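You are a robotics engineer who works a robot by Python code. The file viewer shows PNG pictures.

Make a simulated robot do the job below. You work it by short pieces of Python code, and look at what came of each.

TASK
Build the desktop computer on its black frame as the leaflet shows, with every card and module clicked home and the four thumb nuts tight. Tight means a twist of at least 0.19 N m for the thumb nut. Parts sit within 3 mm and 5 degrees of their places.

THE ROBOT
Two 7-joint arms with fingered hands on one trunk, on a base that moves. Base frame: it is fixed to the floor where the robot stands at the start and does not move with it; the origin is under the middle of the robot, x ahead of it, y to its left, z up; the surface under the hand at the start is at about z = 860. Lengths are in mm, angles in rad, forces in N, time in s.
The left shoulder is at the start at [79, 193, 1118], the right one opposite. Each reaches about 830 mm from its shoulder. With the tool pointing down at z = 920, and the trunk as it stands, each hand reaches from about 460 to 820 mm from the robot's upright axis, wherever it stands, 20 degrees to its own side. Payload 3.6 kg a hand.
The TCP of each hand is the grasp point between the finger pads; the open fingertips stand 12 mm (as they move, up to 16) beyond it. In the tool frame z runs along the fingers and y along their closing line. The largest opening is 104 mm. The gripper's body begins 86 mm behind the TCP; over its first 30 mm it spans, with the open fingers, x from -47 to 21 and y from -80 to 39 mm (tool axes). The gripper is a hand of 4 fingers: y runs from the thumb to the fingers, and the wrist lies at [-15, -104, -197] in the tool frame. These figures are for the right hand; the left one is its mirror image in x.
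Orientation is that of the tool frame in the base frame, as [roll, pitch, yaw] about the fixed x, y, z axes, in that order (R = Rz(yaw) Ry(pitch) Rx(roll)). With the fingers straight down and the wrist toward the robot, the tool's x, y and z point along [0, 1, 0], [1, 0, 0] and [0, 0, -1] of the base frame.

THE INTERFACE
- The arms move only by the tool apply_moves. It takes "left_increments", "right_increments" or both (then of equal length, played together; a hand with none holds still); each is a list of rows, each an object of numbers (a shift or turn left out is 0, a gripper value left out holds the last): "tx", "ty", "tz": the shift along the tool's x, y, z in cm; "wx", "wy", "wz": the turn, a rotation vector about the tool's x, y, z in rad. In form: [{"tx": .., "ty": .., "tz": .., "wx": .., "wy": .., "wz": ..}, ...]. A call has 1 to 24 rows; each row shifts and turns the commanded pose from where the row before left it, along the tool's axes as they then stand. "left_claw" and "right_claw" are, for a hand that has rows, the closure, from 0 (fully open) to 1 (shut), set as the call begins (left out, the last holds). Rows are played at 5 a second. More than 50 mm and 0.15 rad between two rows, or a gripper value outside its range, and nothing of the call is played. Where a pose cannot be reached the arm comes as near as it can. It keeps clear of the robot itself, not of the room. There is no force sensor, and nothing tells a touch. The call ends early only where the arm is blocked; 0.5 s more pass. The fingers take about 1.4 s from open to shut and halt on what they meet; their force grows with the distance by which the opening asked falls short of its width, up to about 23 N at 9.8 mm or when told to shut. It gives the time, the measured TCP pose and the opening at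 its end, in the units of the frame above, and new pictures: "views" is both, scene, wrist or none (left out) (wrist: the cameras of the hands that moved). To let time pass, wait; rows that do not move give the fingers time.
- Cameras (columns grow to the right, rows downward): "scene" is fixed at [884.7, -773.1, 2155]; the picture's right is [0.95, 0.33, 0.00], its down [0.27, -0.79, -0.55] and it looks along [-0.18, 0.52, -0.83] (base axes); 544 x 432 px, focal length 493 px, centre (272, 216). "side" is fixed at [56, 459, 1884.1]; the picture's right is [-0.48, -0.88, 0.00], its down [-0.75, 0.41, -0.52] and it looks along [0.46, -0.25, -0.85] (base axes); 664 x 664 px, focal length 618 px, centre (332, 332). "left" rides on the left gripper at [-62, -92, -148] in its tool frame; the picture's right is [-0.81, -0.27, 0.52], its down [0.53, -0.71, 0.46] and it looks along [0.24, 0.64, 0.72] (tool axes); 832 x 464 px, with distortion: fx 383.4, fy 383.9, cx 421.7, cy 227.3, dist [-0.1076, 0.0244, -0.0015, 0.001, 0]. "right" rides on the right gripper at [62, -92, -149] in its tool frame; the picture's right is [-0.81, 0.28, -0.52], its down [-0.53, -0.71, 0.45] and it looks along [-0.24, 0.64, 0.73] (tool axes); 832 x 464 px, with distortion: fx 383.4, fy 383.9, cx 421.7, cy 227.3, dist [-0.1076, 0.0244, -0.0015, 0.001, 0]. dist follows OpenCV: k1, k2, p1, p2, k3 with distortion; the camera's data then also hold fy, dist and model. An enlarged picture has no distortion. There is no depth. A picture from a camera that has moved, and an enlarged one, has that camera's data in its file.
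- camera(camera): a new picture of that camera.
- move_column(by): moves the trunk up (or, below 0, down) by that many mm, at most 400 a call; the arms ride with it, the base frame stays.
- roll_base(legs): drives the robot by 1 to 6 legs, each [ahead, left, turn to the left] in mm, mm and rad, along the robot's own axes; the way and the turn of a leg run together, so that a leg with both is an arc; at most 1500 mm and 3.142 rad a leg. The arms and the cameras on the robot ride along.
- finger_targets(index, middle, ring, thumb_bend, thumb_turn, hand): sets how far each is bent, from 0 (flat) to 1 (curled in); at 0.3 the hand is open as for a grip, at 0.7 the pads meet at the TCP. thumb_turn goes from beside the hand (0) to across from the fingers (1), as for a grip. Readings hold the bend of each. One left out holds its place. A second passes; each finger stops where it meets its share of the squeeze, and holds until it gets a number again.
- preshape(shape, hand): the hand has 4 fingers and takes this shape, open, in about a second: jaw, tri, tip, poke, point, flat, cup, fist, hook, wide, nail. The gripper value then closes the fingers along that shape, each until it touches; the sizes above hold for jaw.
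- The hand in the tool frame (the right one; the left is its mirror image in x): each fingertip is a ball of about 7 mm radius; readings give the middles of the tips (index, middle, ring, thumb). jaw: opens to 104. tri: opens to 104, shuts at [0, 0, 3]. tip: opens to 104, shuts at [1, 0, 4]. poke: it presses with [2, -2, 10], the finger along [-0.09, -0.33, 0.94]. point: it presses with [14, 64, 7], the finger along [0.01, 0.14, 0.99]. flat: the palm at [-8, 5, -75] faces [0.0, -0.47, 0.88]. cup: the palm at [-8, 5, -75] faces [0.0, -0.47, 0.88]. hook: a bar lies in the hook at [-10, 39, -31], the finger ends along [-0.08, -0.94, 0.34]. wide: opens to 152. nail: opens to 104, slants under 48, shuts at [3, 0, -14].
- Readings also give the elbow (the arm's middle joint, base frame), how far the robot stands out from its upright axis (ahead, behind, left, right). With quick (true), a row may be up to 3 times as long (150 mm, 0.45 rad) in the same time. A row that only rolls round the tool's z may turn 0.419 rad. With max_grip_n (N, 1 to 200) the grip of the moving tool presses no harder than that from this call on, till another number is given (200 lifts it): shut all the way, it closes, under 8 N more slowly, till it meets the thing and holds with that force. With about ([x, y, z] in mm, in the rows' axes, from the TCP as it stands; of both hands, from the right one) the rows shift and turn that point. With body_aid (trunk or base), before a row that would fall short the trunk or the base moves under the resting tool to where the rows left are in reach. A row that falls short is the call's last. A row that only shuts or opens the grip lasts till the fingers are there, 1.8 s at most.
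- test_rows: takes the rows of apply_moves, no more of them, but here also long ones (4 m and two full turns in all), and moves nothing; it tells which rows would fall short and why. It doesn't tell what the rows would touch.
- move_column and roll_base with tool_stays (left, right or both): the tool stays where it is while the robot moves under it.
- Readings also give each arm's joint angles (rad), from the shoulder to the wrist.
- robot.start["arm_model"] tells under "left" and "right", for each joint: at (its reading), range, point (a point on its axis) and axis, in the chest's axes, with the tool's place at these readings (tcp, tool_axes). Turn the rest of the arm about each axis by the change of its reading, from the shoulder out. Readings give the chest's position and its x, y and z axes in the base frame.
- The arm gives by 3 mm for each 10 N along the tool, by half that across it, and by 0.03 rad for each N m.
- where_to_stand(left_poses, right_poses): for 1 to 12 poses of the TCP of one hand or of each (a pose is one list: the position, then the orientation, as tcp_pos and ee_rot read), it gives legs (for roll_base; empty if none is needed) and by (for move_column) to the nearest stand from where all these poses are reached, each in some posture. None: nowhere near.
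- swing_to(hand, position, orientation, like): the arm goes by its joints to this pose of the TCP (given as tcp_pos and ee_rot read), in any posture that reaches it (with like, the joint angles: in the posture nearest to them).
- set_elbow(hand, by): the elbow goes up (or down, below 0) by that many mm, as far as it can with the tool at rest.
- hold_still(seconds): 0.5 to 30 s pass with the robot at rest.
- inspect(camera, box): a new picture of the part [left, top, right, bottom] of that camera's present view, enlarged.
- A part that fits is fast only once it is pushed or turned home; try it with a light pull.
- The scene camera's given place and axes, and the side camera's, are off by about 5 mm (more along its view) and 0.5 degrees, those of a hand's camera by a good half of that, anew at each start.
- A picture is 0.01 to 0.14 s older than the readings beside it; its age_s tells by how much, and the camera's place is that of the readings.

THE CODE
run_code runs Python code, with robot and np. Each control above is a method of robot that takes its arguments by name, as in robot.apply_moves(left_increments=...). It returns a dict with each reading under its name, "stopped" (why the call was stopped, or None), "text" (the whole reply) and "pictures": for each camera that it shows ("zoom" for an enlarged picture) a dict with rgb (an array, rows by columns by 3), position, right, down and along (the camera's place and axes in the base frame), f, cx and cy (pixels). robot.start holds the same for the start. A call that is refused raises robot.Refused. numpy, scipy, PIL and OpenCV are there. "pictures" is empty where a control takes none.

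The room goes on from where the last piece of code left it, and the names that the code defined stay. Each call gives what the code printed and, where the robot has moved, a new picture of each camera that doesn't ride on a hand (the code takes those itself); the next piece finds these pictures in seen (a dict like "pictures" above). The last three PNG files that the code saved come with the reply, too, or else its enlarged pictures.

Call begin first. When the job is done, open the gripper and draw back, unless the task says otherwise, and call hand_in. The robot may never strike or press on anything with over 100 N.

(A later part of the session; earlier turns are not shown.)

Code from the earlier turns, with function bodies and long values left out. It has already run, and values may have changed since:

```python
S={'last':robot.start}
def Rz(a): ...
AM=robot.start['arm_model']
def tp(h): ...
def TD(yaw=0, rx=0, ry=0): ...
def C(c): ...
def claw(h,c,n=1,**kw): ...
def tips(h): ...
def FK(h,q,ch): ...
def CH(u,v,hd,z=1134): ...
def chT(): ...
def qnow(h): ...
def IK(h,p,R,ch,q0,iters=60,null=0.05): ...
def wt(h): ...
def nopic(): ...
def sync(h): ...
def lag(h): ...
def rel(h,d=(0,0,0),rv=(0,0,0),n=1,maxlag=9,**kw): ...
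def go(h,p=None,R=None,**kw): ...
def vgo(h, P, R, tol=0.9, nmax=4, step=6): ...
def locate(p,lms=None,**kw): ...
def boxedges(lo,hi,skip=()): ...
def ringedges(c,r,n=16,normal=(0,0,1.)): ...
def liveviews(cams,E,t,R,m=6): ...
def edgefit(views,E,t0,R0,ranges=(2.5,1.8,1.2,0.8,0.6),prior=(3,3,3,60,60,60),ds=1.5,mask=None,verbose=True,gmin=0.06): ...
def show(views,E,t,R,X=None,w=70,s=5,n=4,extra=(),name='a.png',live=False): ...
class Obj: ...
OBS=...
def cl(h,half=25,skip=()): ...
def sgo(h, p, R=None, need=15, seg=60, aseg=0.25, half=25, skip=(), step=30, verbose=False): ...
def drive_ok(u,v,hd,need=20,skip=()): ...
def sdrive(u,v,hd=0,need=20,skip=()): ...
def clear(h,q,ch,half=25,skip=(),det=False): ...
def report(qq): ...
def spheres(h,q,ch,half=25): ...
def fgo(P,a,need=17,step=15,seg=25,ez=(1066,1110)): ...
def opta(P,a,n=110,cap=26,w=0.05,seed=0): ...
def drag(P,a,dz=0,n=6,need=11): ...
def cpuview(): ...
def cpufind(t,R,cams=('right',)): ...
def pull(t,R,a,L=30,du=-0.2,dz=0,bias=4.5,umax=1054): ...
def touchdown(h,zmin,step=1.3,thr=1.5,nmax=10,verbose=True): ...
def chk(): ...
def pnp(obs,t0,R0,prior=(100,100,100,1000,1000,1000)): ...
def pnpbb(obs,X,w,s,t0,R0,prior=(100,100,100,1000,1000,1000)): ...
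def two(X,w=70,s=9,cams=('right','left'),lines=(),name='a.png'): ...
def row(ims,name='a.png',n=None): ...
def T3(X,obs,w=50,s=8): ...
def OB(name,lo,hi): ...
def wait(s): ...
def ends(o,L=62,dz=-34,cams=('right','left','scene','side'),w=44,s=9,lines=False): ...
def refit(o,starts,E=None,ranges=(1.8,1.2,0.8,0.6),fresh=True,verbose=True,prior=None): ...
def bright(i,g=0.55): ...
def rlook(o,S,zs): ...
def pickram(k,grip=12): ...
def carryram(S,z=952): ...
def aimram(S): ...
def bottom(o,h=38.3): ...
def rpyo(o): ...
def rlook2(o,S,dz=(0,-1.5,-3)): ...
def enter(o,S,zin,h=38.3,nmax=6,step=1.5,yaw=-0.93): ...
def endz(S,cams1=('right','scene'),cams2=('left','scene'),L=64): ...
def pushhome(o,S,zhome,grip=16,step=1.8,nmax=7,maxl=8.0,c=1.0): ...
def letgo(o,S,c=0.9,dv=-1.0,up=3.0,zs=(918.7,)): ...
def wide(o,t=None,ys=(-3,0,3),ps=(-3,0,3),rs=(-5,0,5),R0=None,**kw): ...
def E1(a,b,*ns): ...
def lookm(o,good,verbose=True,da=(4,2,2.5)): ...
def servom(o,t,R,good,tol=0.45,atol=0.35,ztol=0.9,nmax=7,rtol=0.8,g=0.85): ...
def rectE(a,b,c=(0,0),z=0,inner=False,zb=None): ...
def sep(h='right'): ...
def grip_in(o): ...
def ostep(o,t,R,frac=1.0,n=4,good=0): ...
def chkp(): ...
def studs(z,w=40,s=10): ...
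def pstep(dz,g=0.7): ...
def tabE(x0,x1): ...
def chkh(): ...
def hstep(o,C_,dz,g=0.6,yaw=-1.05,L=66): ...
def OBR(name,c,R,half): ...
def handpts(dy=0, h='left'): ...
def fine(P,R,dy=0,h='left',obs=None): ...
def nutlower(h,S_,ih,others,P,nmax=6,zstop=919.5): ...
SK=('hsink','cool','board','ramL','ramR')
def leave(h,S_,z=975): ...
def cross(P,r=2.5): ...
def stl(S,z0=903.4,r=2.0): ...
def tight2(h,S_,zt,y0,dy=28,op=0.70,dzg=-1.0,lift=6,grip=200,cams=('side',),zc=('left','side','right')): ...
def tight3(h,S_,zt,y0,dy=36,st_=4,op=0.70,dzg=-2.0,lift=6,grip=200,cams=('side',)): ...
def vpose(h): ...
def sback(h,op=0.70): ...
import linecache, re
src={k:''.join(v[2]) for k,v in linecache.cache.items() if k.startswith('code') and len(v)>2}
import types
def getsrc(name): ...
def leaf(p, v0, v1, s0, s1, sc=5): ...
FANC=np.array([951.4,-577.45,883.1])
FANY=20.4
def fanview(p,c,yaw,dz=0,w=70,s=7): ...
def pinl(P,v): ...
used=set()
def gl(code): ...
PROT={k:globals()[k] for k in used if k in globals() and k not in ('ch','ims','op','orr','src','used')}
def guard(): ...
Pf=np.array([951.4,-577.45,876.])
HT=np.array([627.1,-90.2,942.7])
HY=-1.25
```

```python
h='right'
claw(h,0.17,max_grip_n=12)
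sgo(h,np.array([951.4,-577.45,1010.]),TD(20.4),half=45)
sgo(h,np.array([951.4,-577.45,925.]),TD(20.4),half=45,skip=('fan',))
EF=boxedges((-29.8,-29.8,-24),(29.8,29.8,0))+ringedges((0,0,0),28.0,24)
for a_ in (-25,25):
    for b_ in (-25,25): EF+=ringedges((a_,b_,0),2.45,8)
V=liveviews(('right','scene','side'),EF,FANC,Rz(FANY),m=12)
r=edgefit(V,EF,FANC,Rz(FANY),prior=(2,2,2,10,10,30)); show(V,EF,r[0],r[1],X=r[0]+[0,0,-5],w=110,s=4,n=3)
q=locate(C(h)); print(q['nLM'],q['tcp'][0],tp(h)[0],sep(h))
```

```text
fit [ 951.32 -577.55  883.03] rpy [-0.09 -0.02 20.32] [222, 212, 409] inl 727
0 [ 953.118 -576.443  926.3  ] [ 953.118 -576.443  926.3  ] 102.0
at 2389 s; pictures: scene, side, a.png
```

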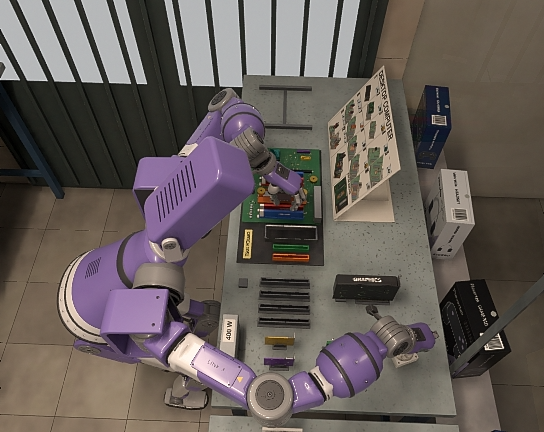

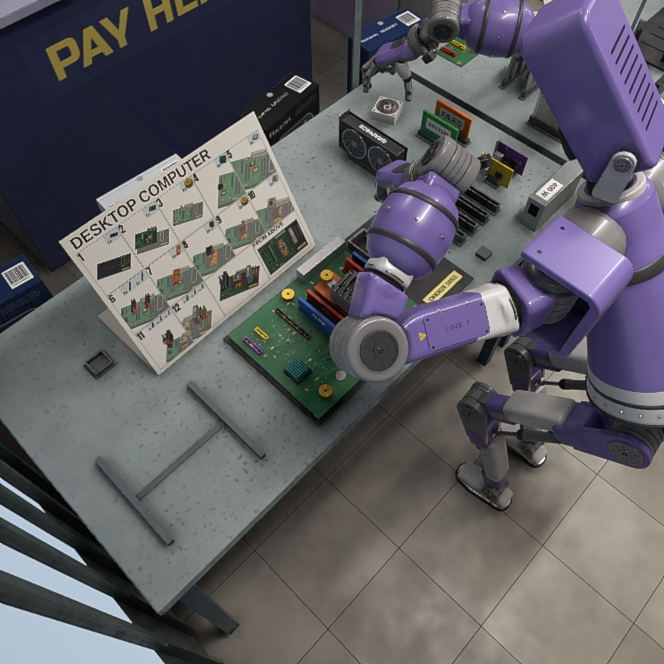

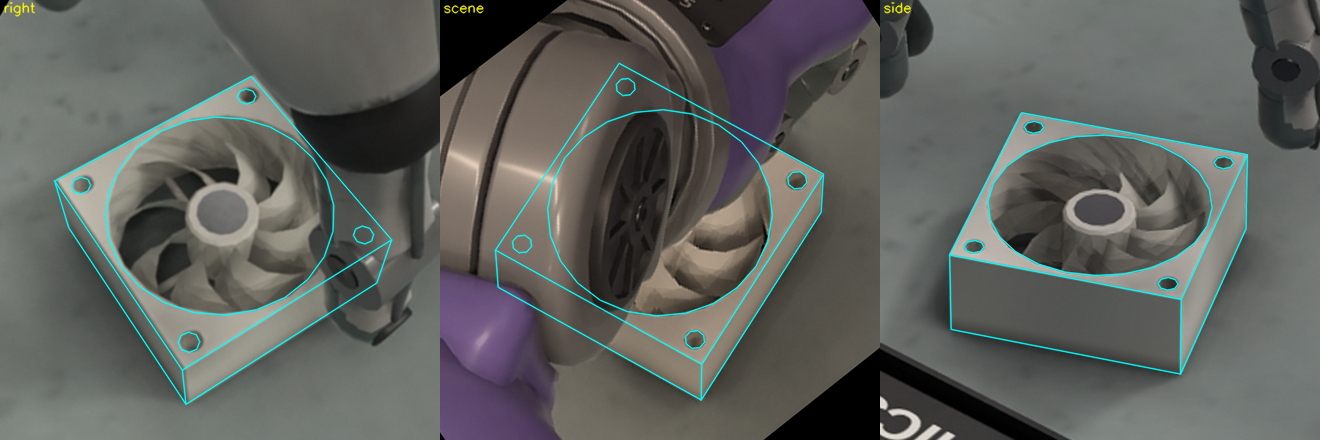

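```python
FANC=np.array([951.35,-577.5,883.05])
go(h,np.array([*FANC[:2],890.]),TD(20.4),step=15)
go(h,np.array([*FANC[:2],875.]),TD(20.4),step=6)
d=np.array([*FANC[:2],875.])-tp(h)[0]; print(d)
if np.linalg.norm(d)>1.2: rel(h,0.8*d)
claw(h,1,n=3,max_grip_n=14); wait(1.5); print(tips(h).round(1).tolist(),sep(h))
sync(h); rel(h,(0,0,20),n=3); wait(1); print(tips(h).round(1).tolist(),sep(h),lag(h))
of=Obj(h,EF,FANC+[0,0,20],Rz(FANY),('right','side'),prior=(3,3,3,60,60,60),ranges=(3,2,1.4,1,0.7))
of.look(); of.show(dz=-8,w=110,sc=4.5,n=2); print(grip_in(of))
```

```text
[-0.078  1.233 -0.9  ]
[[8.0, 34.6, 4.6], [-9.2, 34.1, 4.5], [-24.7, -5.2, -64.2], [0.1, -35.6, 2.8]] 70.0
[[8.0, 34.6, 4.6], [-9.2, 34.1, 4.5], [-24.7, -5.2, -64.2], [0.1, -35.6, 2.8]] 70.0 [2.34  0.081 1.3  ]
obj [ 955.13 -578.85  901.78] rpy [-0.04 -0.43 20.18] inl 413 slip [ 3.8 -1.3 -1.3] lag [2.3 0.1 1.3]
[ 33.2  11.4 -10.2  32.8  -5.8 -10.  -37.    3.2  -8. ]
at 2397 s; pictures: scene, side, a.png
```

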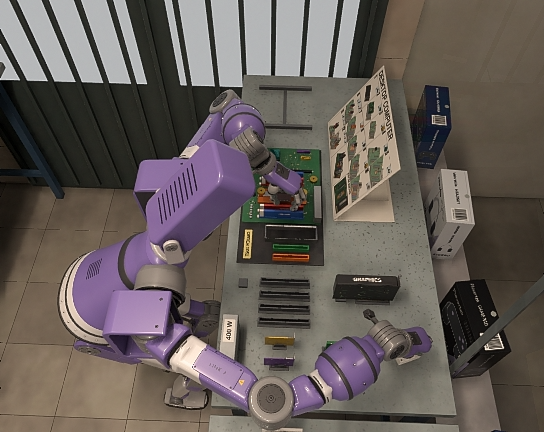

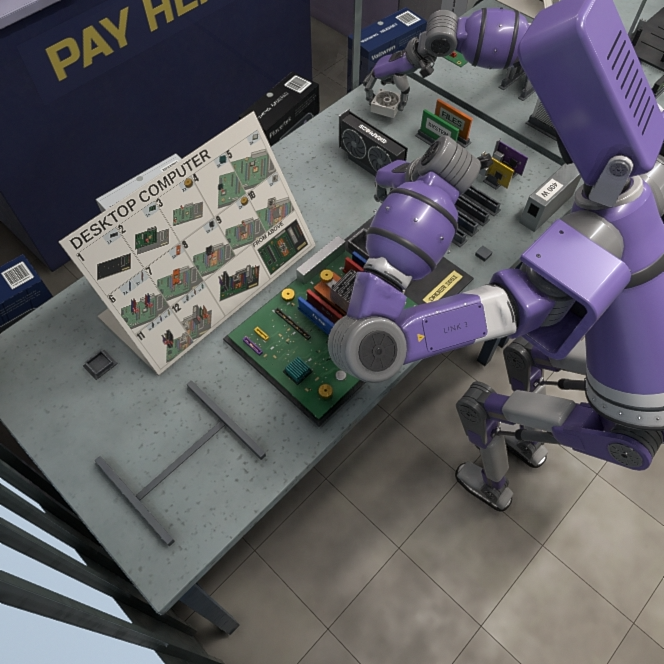

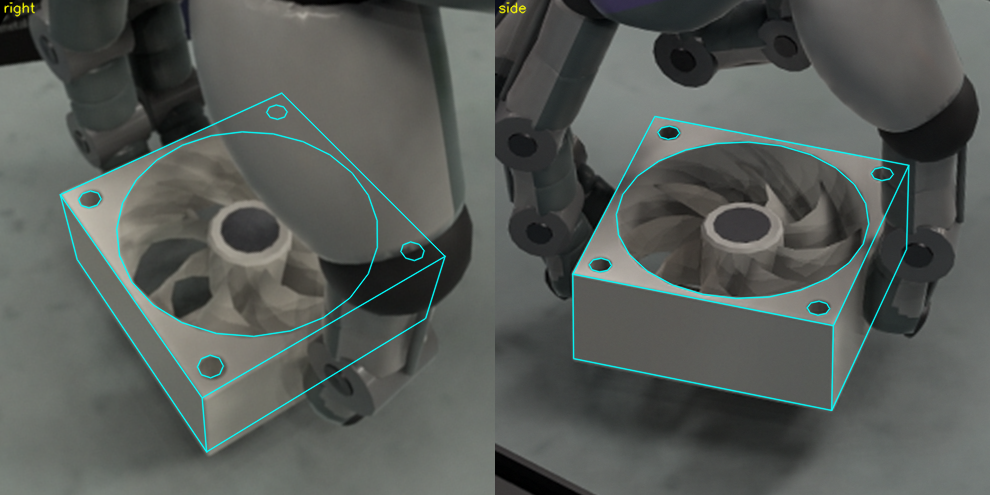

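```python
OBS.pop('fan',None)
sgo(h,np.array([951,-577,1030.]),TD(20.4),half=45)
sgo(h,np.array([760,-590,1040.]),TD(10),half=45)
print(tips(h).round(1).tolist(),sep(h))
print(drive_ok(140,-30,-5))
sdrive(140,-30,-5)
print(tips(h).round(1).tolist(),sep(h),tp('left')[0],tp('right')[0],cl('left'),cl('right'))
of.look(); print(grip_in(of))
nopic()
```

```text
[[8.8, 34.3, 4.8], [-9.2, 34.1, 4.5], [-25.1, -4.0, -66.1], [-1.6, -35.8, 3.2]] 70.0
(45.92520616079139, 'fence', 5, 'left')
base (array([142.746, -41.229]), np.float64(-5.2230411685826414)) None
[[8.8, 34.3, 4.8], [-9.2, 34.1, 4.5], [-25.1, -4.0, -66.1], [-0.4, -36.0, 2.9]] 70.2 [ 537.19   121.022 1039.1  ] [ 631.66  -255.183 1037.8  ] (73, 'fence', 5) (128, 'board', 27)
obj [ 631.17 -256.76 1046.97] rpy [0.92 0.4  5.15] inl 479 slip [-2.   2.2  4. ] lag [0. 0. 0.]
[ 35.   10.1 -14.3  34.8  -7.8 -13.7 -35.3   0.9 -11.9]
at 2408 s; pictures: scene, side
```

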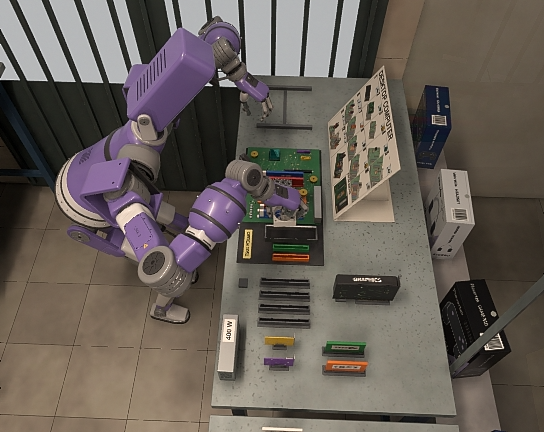

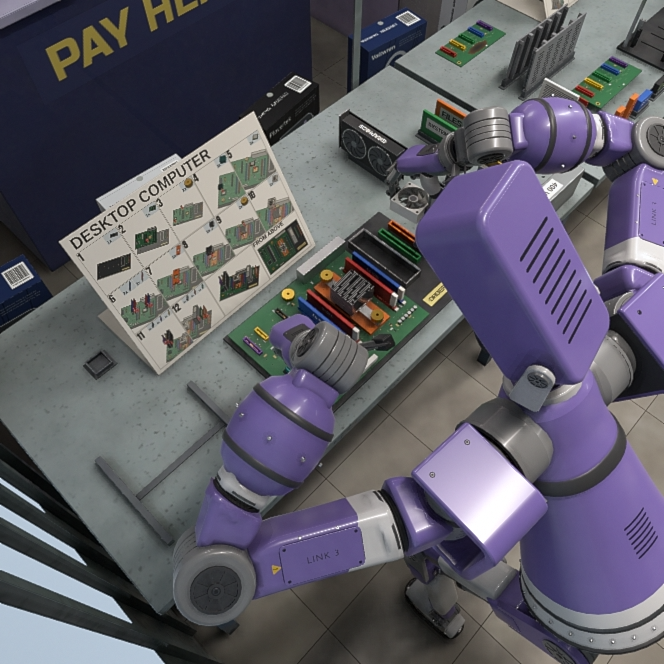

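```python
sgo('left',np.array([545,110,1005.]),TD(-35))
sgo(h,np.array([627,-90.2,1020.]),TD(-1.2),half=45)
sgo(h,np.array([627,-90.2,985.]),TD(-1.2),half=45,skip=SK)
of.cams=('right','left','side','scene'); of.look(); print(grip_in(of))
of.show(dz=-20,w=110,sc=3.8,n=4)
```

```text
obj [627.18 -92.53 996.15] rpy [ 1.34 -0.42 -1.13] inl 813 slip [ 0.2  0.  -0.6] lag [0. 0. 0.]
[ 34.1   9.1 -12.7  33.8  -8.9 -12.  -36.3   0.1 -10.5]
at 2413 s; pictures: scene, side, a.png
```

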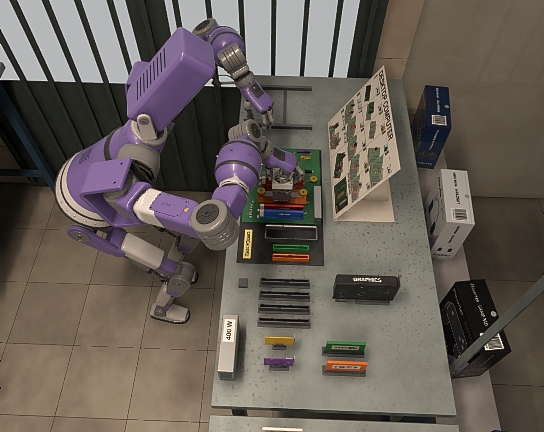

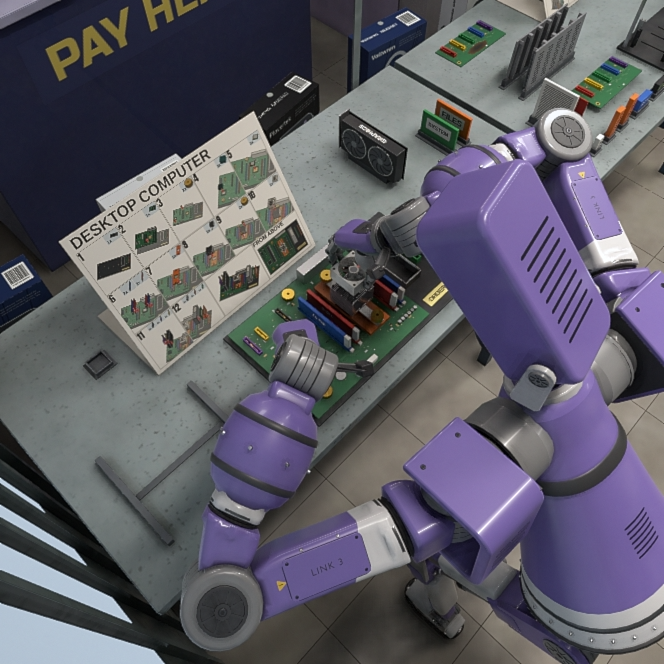

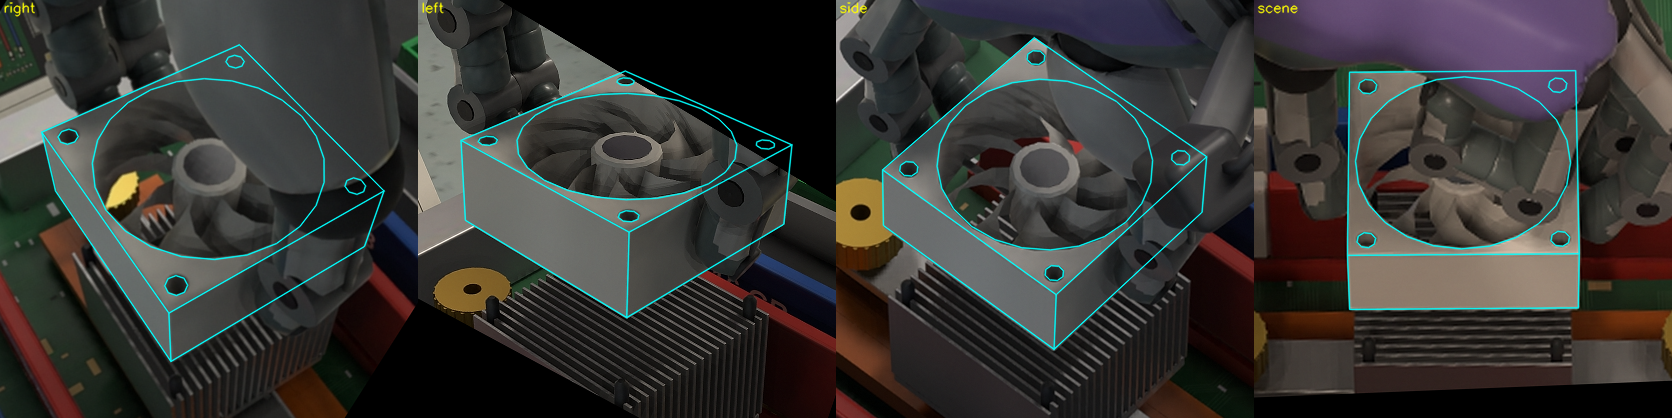

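```python
RF=Rz(HY); sync(h)
ostep(of,[*HT[:2],982],RF)
of.servo(np.array([*HT[:2],975.3]),RF,tol=0.4,atol=0.4)
of.lower(np.array([*HT[:2],966.7]),RF,step=1.8,nmax=9,stoplag=3.0)
of.show(dz=-20,w=110,sc=3.8,n=4)
```

```text
obj [625.05 -91.67 981.53] rpy [-0.33 -0.06 -1.19] inl 909 slip [-0.1  0.   0.4] lag [-1.6 -1.6 -1.9]
   grip [ 34.6   9.1 -14.3  34.3  -8.9 -13.6 -35.8   0.1 -11.9] 70.2
obj [626.06 -89.86 975.73] rpy [-0.12  0.19 -1.22] inl 887 slip [-0.   0.2  0.2] lag [-1.6 -1.6 -1.5]
obj [627.23 -90.18 976.02] rpy [ 0.07  0.04 -1.23] inl 915 slip [ 0.1 -0.2 -0.1] lag [-1.9 -1.4 -0.5]
obj [627.4  -90.2  973.71] rpy [ 0.06  0.08 -1.24] inl 945 slip [ 0.  0. -0.] lag [ 0.1  0.1 -0.5]
obj [626.75 -90.87 971.99] rpy [ 0.66  0.12 -1.24] inl 852 slip [ 0.3 -0.  -0.3] lag [ 0.1 -0.5 -0.4]
obj [627.69 -89.66 969.72] rpy [-0.22  0.93 -1.73] inl 959 slip [0.3 0.  0.2] lag [ 0.8  0.4 -1.3]
obj [627.14 -89.76 967.8 ] rpy [ 0.07  0.69 -1.58] inl 875 slip [-0.6 -0.1  0. ] lag [ 0.1  1.1 -1.3]
obj [626.96 -90.25 967.36] rpy [ 0.29 -0.   -1.48] inl 881 slip [-0.2  0.1 -0.4] lag [-0.1 -0.1  1. ]
obj [627.12 -90.22 967.53] rpy [ 0.31 -0.07 -1.53] inl 918 slip [ 0.  -0.   0.4] lag [ 0.1 -0.1  2.4]
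obj [627.17 -90.21 967.53] rpy [ 0.24 -0.05 -1.47] inl 879 slip [ 0.  -0.2  0.4] lag [0.1 0.  3.7]
resistance
at 2419 s; pictures: scene, side, a.png
```

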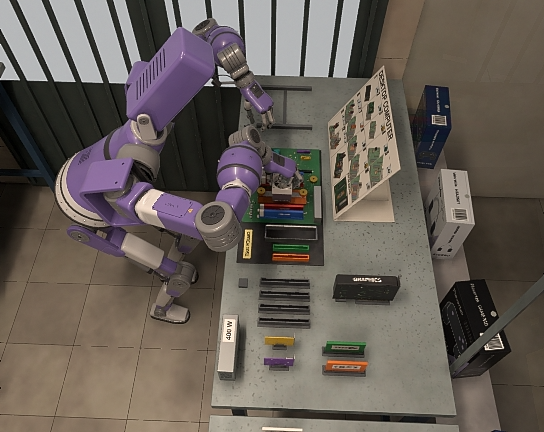

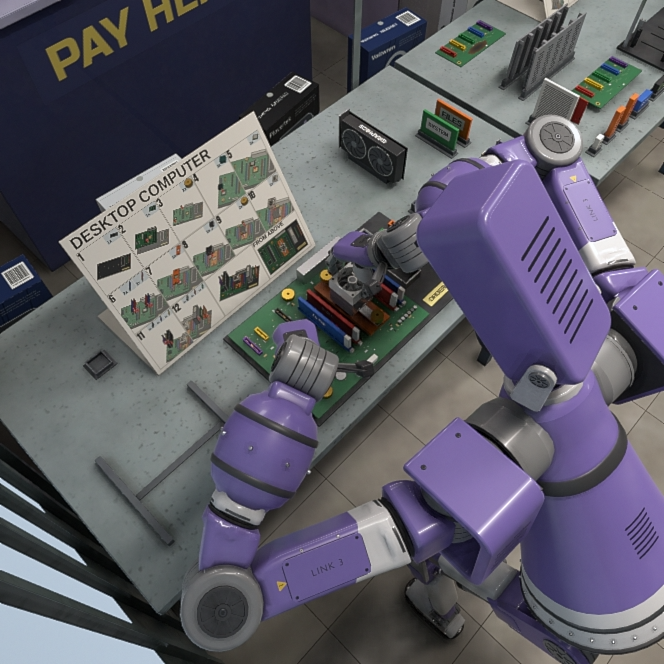

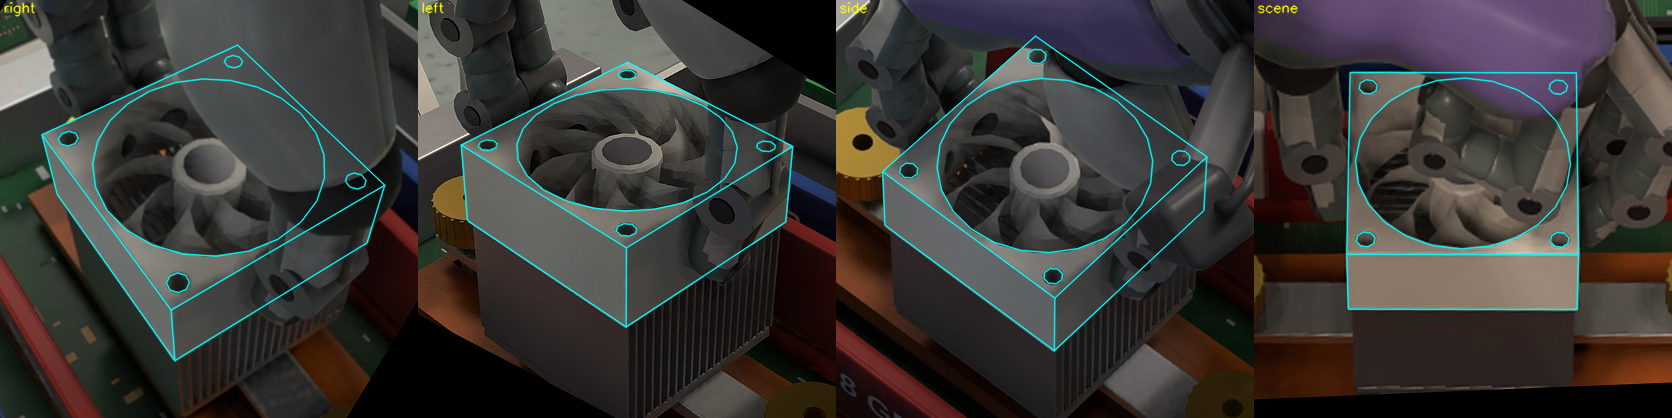

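```python
claw(h,1,n=2,max_grip_n=22)
for i in range(3):
    rel(h,(0,0,-1.5),n=2); of.look(); print(grip_in(of))
    if lag(h)[2]>6.3: break
ims=two(np.array([*HT[:2],943.]),w=90,s=6,cams=('left','scene'))
row([bright(i) for i in ims],'a.png')
```

```text
obj [627.16 -90.19 967.53] rpy [ 0.23 -0.05 -1.46] inl 885 slip [0.2 0.1 0.1] lag [ 0.  -0.   5.1]
[ 31.4   9.9 -12.1  31.3  -8.3 -11.7 -33.   -0.7 -12.7]
obj [627.15 -90.19 967.55] rpy [ 0.23 -0.08 -1.44] inl 889 slip [0.  0.  0.2] lag [-0.8  0.8  6.4]
[ 30.6  10.7 -12.2  30.4  -7.5 -12.1 -33.8   0.1 -12.9]
at 2421 s; pictures: scene, side, a.png
```

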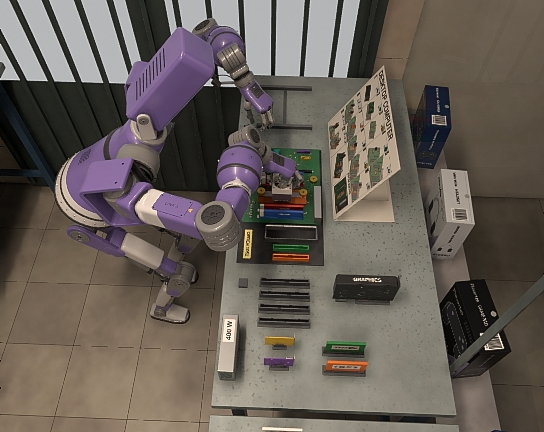

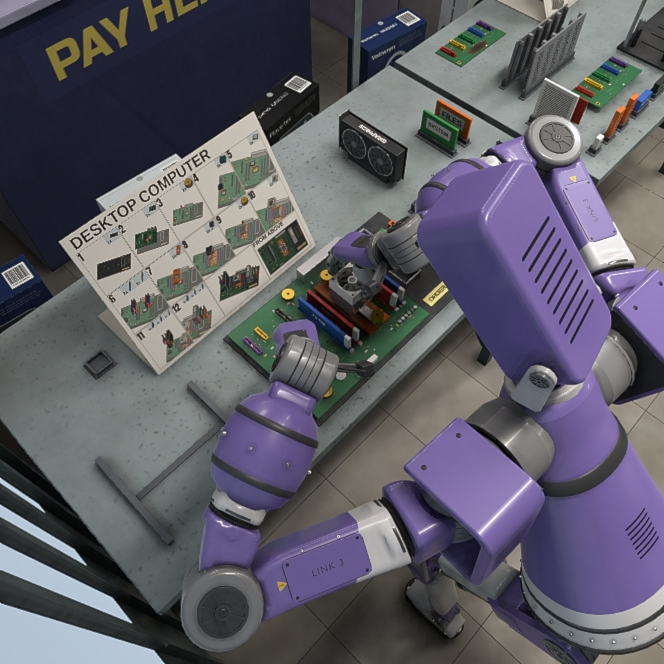

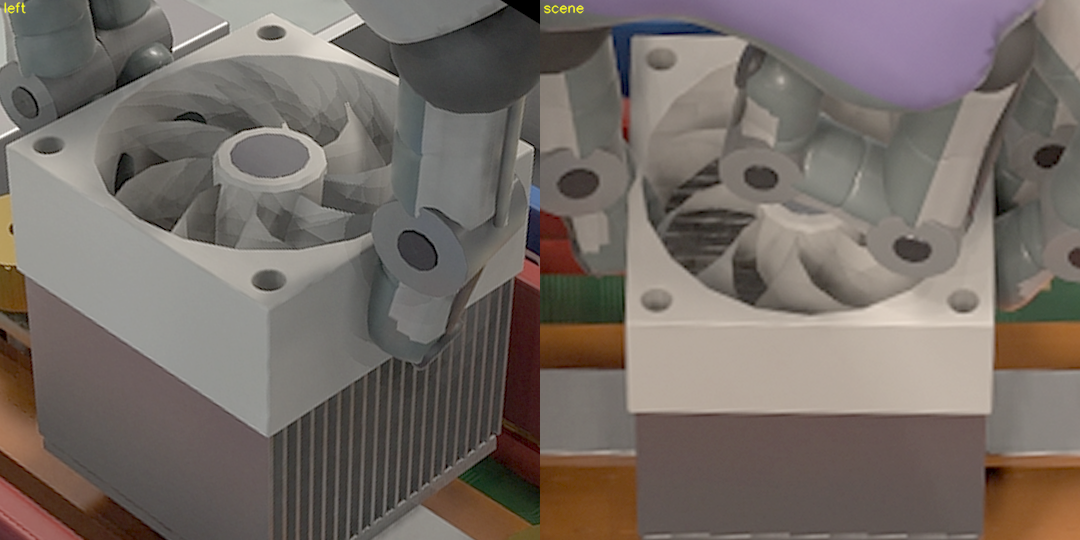

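```python
rel(h,(0,0,5.5),n=3); of.look()
for i in range(3):
    rel(h,(0,0,1.2),n=2); of.look(); print(grip_in(of))
    if of.t[2]>968.3 or lag(h)[2]<-2.0: break
nopic()
```

```text
obj [627.14 -90.2  967.58] rpy [ 0.23 -0.04 -1.49] inl 891 slip [-0.3  0.  -0.6] lag [-0.7  0.8  1.3]
obj [627.16 -90.21 967.55] rpy [ 0.25 -0.05 -1.49] inl 844 slip [-0.1 -0.1 -0. ] lag [-0.6  0.9  0.2]
[ 29.7   9.9 -13.3  29.9  -7.8 -12.  -33.5   0.1 -12.2]
obj [627.18 -90.23 967.58] rpy [ 0.28 -0.04 -1.48] inl 869 slip [ 0.   0.2 -0.2] lag [-0.1 -0.  -0.4]
[ 30.1   9.1 -12.8  30.3  -8.6 -11.5 -33.1  -0.7 -11.7]
obj [627.18 -90.21 967.57] rpy [ 0.25 -0.06 -1.48] inl 832 slip [ 0.1 -0.1 -0.1] lag [-0.2  0.  -1.3]
[ 31.1   9.6 -11.9  31.5  -8.6 -10.7 -33.2  -0.7 -11.3]
at 2423 s; pictures: scene, side
```

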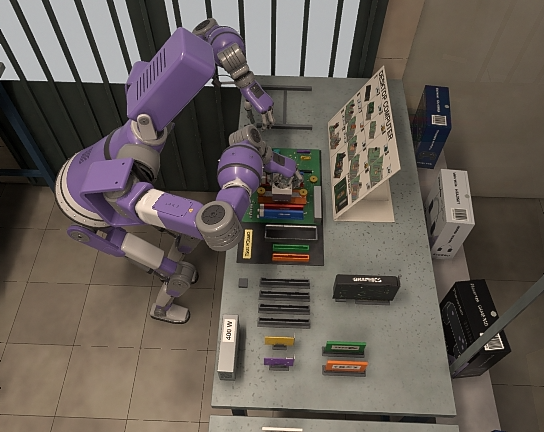

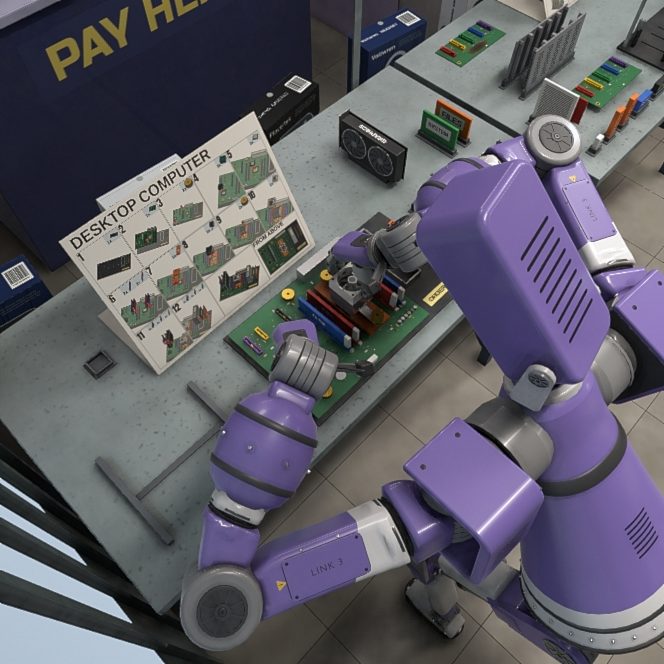

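```python
rel(h,(0,0,1.3),n=2); of.look(); print(grip_in(of))
if of.t[2]>968.2:
    print('it lifts'); rel(h,(0,0,-6),n=3); of.look(); rel(h,(0,0,3),n=2)
else: rel(h,(0,0,-2.0),n=2)
of.look(); claw(h,0.2,n=2); sync(h); rel(h,(0,0,25),n=3); rel(h,(0,0,35),n=2)
of.look(held=False); of.show(dz=-20,w=110,sc=3.8,n=4)
```

```text
obj [627.56 -90.66 970.91] rpy [ 0.74  0.04 -0.77] inl 848 slip [ 0.4 -0.5 -0.2] lag [0.7 0.7 0.7]
[ 30.9  10.7 -11.6  32.1  -8.  -10.5 -31.4   0.6 -11.8]
it lifts
obj [627.52 -90.5  967.31] rpy [ 0.26 -0.03 -0.75] inl 864 slip [-0.1  0.1  0.4] lag [0.5 1.6 1.7]
obj [627.38 -90.79 967.57] rpy [ 0.63  0.   -1.12] inl 837 slip [ 0.   0.3 -0.1] lag [-0.2 -0.7 -0.5]
obj [627.44 -90.76 967.49] rpy [ 0.13 -0.14 -1.3 ] inl 1183 slip [ 0.1  0.  -0.1] lag [-1.5 -0.2 -1.2]
at 2429 s; pictures: scene, side, a.png
```

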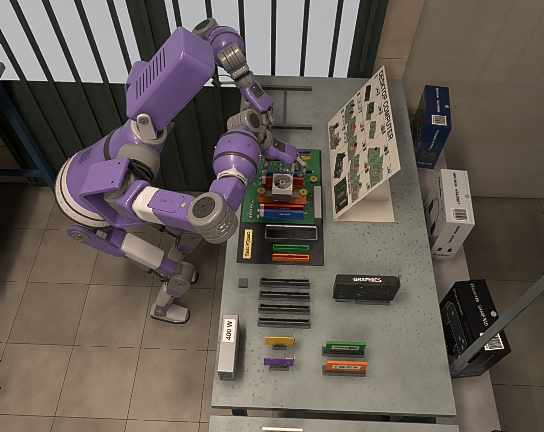

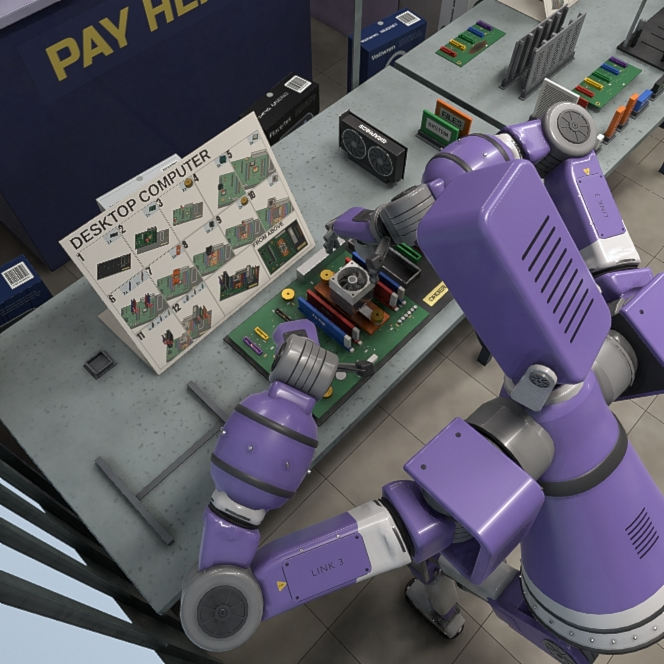

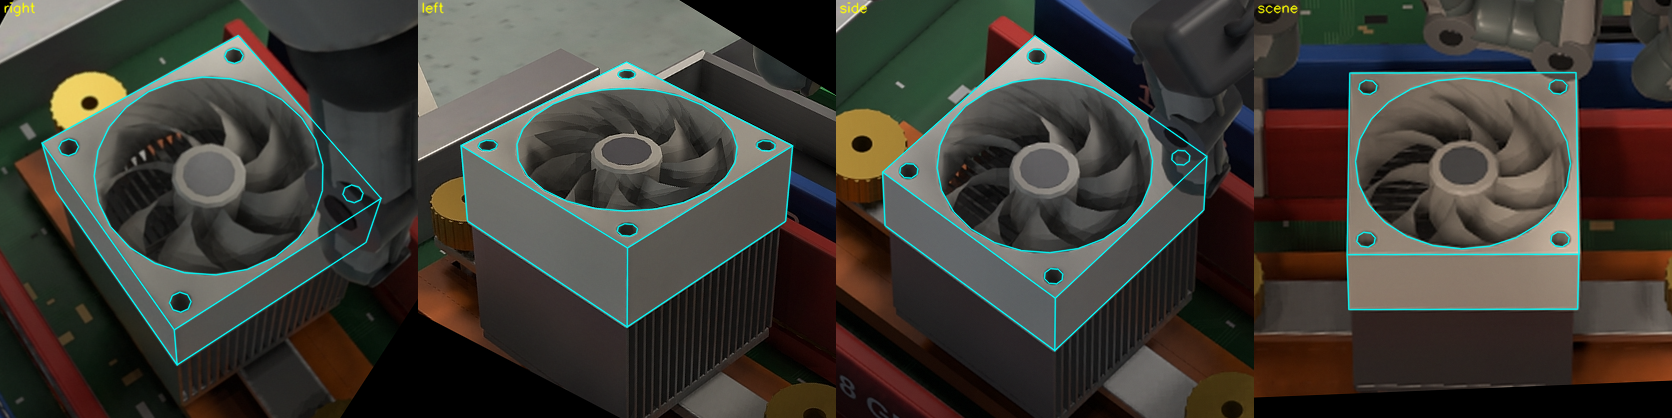

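```python
Pg=np.array([*HT[:2],958.])
go(h,Pg+[0,0,20],TD(-1.3),step=15); vgo(h,Pg,TD(-1.3),tol=1.0)
claw(h,1,n=3,max_grip_n=20); sync(h); of.look(held=False); of.grab()
for i in range(6):
    rel(h,(0,0,-1.4),n=2); of.look(held=False)
    if lag(h)[2]>6.0: break
L_=lag(h)[2]; rel(h,(0,0,L_-0.8),n=3); of.look(held=False)
for d in ((0,1.5,0),(0,-3,0),(0,1.5,0)):
    rel(h,d,n=2); of.look(held=False)
nopic()
```

```text
obj [627.01 -90.56 967.3 ] rpy [ 0.28 -0.1  -1.23] inl 907 slip [-0.4  0.2 -0.2] lag [0. 0. 0.]
obj [626.97 -90.49 967.26] rpy [ 0.18 -0.14 -1.01] inl 903 slip [-0.   0.1 -0. ] lag [-0.3 -0.   1.2]
obj [627.2  -90.24 967.52] rpy [ 0.23 -0.14 -1.02] inl 928 slip [0.2 0.2 0.3] lag [-0.1  0.1  2.7]
obj [627.18 -90.23 967.51] rpy [ 0.24 -0.18 -1.02] inl 901 slip [-0.  0. -0.] lag [0.  0.1 3.9]
obj [627.17 -90.22 967.51] rpy [ 0.21 -0.18 -1.01] inl 898 slip [-0.  0. -0.] lag [-0.9  0.1  5.7]
obj [627.18 -90.24 967.53] rpy [ 0.16 -0.17 -1.03] inl 918 slip [ 0. -0.  0.] lag [-0.8  0.2  6.9]
obj [627.19 -90.19 967.52] rpy [ 0.18 -0.16 -1.02] inl 914 slip [ 0.  0. -0.] lag [-0.9  0.3  1.3]
obj [627.19 -90.2  967.53] rpy [ 0.16 -0.14 -1.01] inl 919 slip [-0. -0.  0.] lag [-1.1 -1.2  1.5]
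obj [627.18 -90.25 967.53] rpy [ 0.28 -0.16 -1.04] inl 921 slip [-0. -0.  0.] lag [-0.9  1.6  1.1]
obj [627.17 -90.25 967.53] rpy [ 0.28 -0.16 -1.04] inl 900 slip [-0. -0.  0.] lag [-1.   0.2  1.1]
at 2440 s; pictures: scene, side
```

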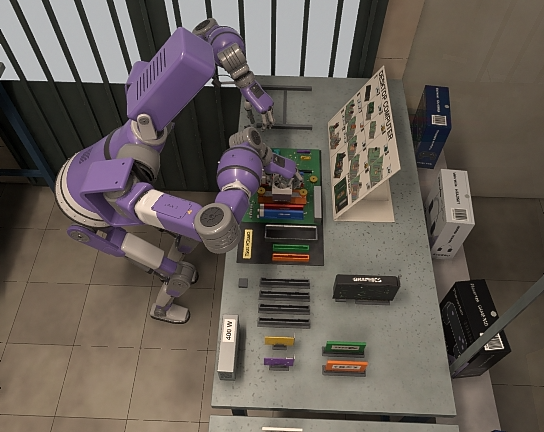

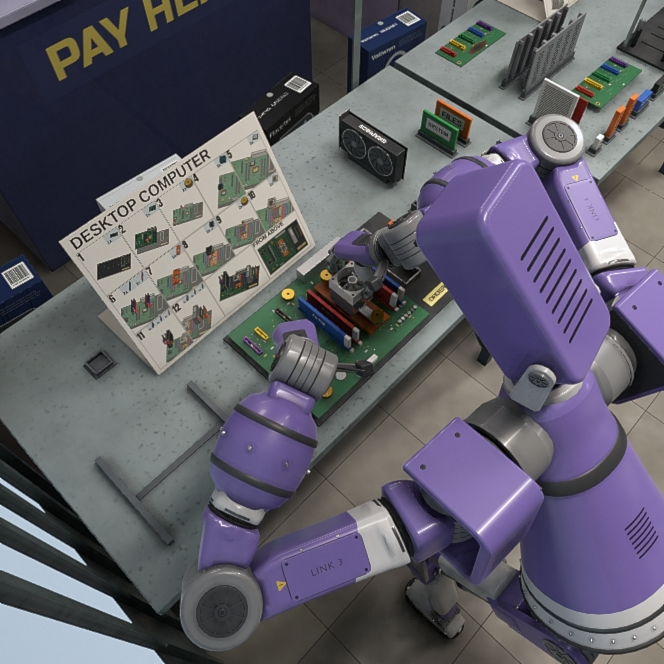

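```python
claw(h,0.2,n=2); sync(h); rel(h,(0,0,25),n=3); rel(h,(0,0,40),n=2); of.look(held=False)
OB('hsink',(548,-122,879),(707,-58,968))
src={k:''.join(v[2]) for k,v in linecache.cache.items() if k.startswith('code') and len(v)>2}
ks=[k for k in sorted(src,key=lambda k:int(k[4:])) if re.search(r'ESUB|ERT|600\.5|teal|osk|SINK',src[k])]
print(ks)
nopic()
```

```text
obj [627.08 -90.24 967.61] rpy [ 0.15 -0.16 -1.14] inl 1196 slip [-0.1  0.   0.1] lag [ 1.1 -1.   1.4]
['code4', 'code80', 'code81', 'code115', 'code140', 'code161', 'code287']
at 2443 s; pictures: scene, side
```

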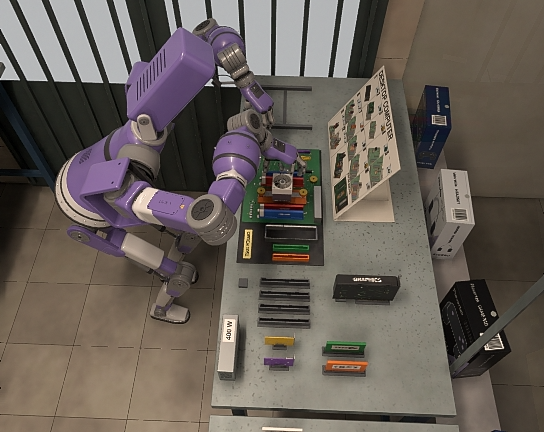

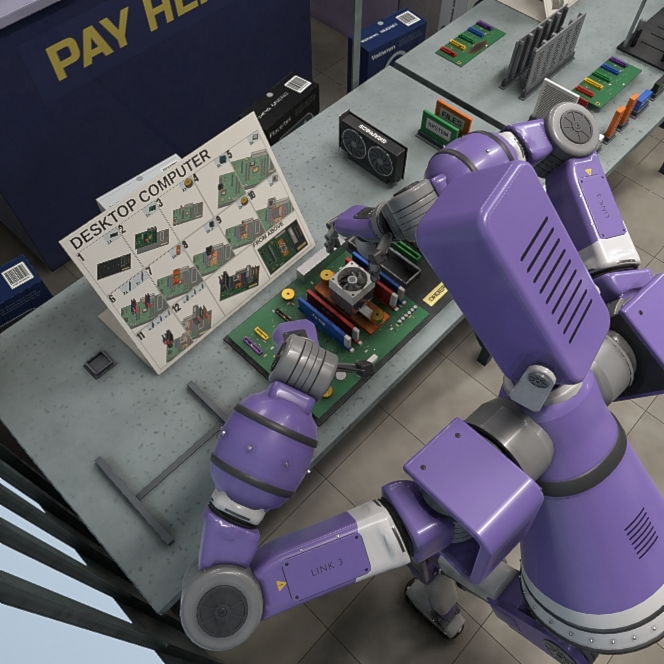

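```python
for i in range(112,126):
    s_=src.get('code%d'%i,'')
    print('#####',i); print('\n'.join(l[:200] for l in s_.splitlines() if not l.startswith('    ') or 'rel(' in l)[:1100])
nopic()
```

```text
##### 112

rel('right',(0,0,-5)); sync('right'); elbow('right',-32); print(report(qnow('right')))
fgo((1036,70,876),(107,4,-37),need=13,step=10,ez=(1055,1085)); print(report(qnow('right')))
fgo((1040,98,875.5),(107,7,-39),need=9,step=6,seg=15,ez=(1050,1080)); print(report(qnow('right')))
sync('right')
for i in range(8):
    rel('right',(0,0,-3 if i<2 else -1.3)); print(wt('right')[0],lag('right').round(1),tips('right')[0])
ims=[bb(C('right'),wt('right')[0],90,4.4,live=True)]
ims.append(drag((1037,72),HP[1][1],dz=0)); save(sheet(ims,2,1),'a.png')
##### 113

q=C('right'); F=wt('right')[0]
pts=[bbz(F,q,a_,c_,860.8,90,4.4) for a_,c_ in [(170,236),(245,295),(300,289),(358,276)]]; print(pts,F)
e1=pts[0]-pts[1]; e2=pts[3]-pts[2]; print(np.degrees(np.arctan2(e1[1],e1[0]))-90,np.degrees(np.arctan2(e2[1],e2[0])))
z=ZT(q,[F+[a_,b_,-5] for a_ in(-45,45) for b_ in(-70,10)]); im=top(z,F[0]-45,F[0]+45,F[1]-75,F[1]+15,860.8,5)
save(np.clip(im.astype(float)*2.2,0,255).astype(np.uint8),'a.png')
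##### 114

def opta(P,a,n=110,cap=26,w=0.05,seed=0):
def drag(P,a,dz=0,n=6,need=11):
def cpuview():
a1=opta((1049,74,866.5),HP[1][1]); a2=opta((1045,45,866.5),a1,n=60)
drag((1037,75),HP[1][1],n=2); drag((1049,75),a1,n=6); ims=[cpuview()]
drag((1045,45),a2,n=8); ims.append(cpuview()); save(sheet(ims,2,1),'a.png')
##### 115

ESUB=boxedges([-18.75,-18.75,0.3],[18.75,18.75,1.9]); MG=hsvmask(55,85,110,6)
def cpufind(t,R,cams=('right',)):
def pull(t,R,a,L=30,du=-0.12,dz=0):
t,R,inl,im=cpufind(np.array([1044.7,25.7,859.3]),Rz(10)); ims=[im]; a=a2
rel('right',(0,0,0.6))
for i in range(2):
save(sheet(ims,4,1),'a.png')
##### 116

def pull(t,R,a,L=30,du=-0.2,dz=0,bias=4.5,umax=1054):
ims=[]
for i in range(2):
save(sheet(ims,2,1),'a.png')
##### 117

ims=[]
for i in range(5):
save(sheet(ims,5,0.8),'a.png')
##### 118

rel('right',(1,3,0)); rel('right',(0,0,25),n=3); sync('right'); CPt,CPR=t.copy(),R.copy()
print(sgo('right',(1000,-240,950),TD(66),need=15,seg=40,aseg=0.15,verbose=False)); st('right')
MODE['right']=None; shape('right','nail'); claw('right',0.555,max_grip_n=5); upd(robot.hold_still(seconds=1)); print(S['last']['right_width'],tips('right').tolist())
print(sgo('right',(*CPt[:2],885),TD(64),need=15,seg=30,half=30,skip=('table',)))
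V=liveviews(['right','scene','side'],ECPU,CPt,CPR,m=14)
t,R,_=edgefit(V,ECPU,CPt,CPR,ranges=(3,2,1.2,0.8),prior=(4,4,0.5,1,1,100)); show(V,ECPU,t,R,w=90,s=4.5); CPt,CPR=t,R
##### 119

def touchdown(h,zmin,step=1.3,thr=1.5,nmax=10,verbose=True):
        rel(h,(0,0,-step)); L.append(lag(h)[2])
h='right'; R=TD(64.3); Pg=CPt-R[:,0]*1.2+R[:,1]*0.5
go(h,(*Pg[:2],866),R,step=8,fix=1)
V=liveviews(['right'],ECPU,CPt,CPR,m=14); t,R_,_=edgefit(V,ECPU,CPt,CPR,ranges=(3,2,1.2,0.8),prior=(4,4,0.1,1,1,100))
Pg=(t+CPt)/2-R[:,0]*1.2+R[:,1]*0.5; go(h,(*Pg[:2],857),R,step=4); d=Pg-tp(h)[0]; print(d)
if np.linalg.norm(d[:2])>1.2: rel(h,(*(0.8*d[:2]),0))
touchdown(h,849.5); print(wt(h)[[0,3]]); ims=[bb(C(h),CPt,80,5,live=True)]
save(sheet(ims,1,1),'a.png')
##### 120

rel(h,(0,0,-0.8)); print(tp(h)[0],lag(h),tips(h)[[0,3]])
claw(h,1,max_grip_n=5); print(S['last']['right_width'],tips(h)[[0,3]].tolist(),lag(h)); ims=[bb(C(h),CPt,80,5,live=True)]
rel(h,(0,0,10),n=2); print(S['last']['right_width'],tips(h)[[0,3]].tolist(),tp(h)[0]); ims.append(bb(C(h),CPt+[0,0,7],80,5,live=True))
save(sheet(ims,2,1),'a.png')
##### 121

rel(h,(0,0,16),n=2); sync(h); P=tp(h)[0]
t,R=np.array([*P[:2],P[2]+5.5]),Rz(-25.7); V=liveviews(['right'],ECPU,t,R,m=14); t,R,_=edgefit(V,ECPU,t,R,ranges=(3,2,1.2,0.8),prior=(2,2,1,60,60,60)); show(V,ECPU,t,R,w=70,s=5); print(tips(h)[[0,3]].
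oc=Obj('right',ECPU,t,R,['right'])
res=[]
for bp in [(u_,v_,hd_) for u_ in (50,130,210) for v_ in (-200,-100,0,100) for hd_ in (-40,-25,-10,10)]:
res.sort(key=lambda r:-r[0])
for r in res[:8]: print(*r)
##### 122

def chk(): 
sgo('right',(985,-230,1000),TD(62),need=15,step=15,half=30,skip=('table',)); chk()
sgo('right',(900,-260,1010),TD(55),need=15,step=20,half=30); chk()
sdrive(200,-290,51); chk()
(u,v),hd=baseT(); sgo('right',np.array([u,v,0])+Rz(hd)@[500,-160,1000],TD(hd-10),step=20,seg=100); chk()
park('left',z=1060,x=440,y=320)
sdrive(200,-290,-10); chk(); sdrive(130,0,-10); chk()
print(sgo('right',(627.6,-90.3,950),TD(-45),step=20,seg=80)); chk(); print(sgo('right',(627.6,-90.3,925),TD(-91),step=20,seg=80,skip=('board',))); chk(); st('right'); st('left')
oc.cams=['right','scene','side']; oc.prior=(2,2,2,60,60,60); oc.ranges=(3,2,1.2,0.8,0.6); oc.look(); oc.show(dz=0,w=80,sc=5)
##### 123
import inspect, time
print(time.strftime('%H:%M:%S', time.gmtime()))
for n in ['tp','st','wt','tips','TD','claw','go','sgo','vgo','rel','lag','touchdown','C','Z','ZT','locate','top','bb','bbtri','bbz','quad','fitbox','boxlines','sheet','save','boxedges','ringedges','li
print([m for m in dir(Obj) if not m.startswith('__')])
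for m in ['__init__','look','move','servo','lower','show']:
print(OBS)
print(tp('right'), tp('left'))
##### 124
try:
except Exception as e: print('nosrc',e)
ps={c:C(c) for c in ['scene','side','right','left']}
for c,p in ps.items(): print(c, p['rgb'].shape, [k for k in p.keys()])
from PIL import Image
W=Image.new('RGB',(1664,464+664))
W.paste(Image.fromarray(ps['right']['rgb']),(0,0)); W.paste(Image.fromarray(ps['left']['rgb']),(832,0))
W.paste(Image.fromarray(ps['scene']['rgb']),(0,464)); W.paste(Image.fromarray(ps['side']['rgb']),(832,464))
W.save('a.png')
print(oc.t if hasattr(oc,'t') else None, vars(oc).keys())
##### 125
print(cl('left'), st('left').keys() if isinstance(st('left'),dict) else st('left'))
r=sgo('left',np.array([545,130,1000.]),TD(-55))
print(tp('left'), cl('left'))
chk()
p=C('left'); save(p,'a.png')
at 2443 s; pictures: none, as the robot has not moved
```

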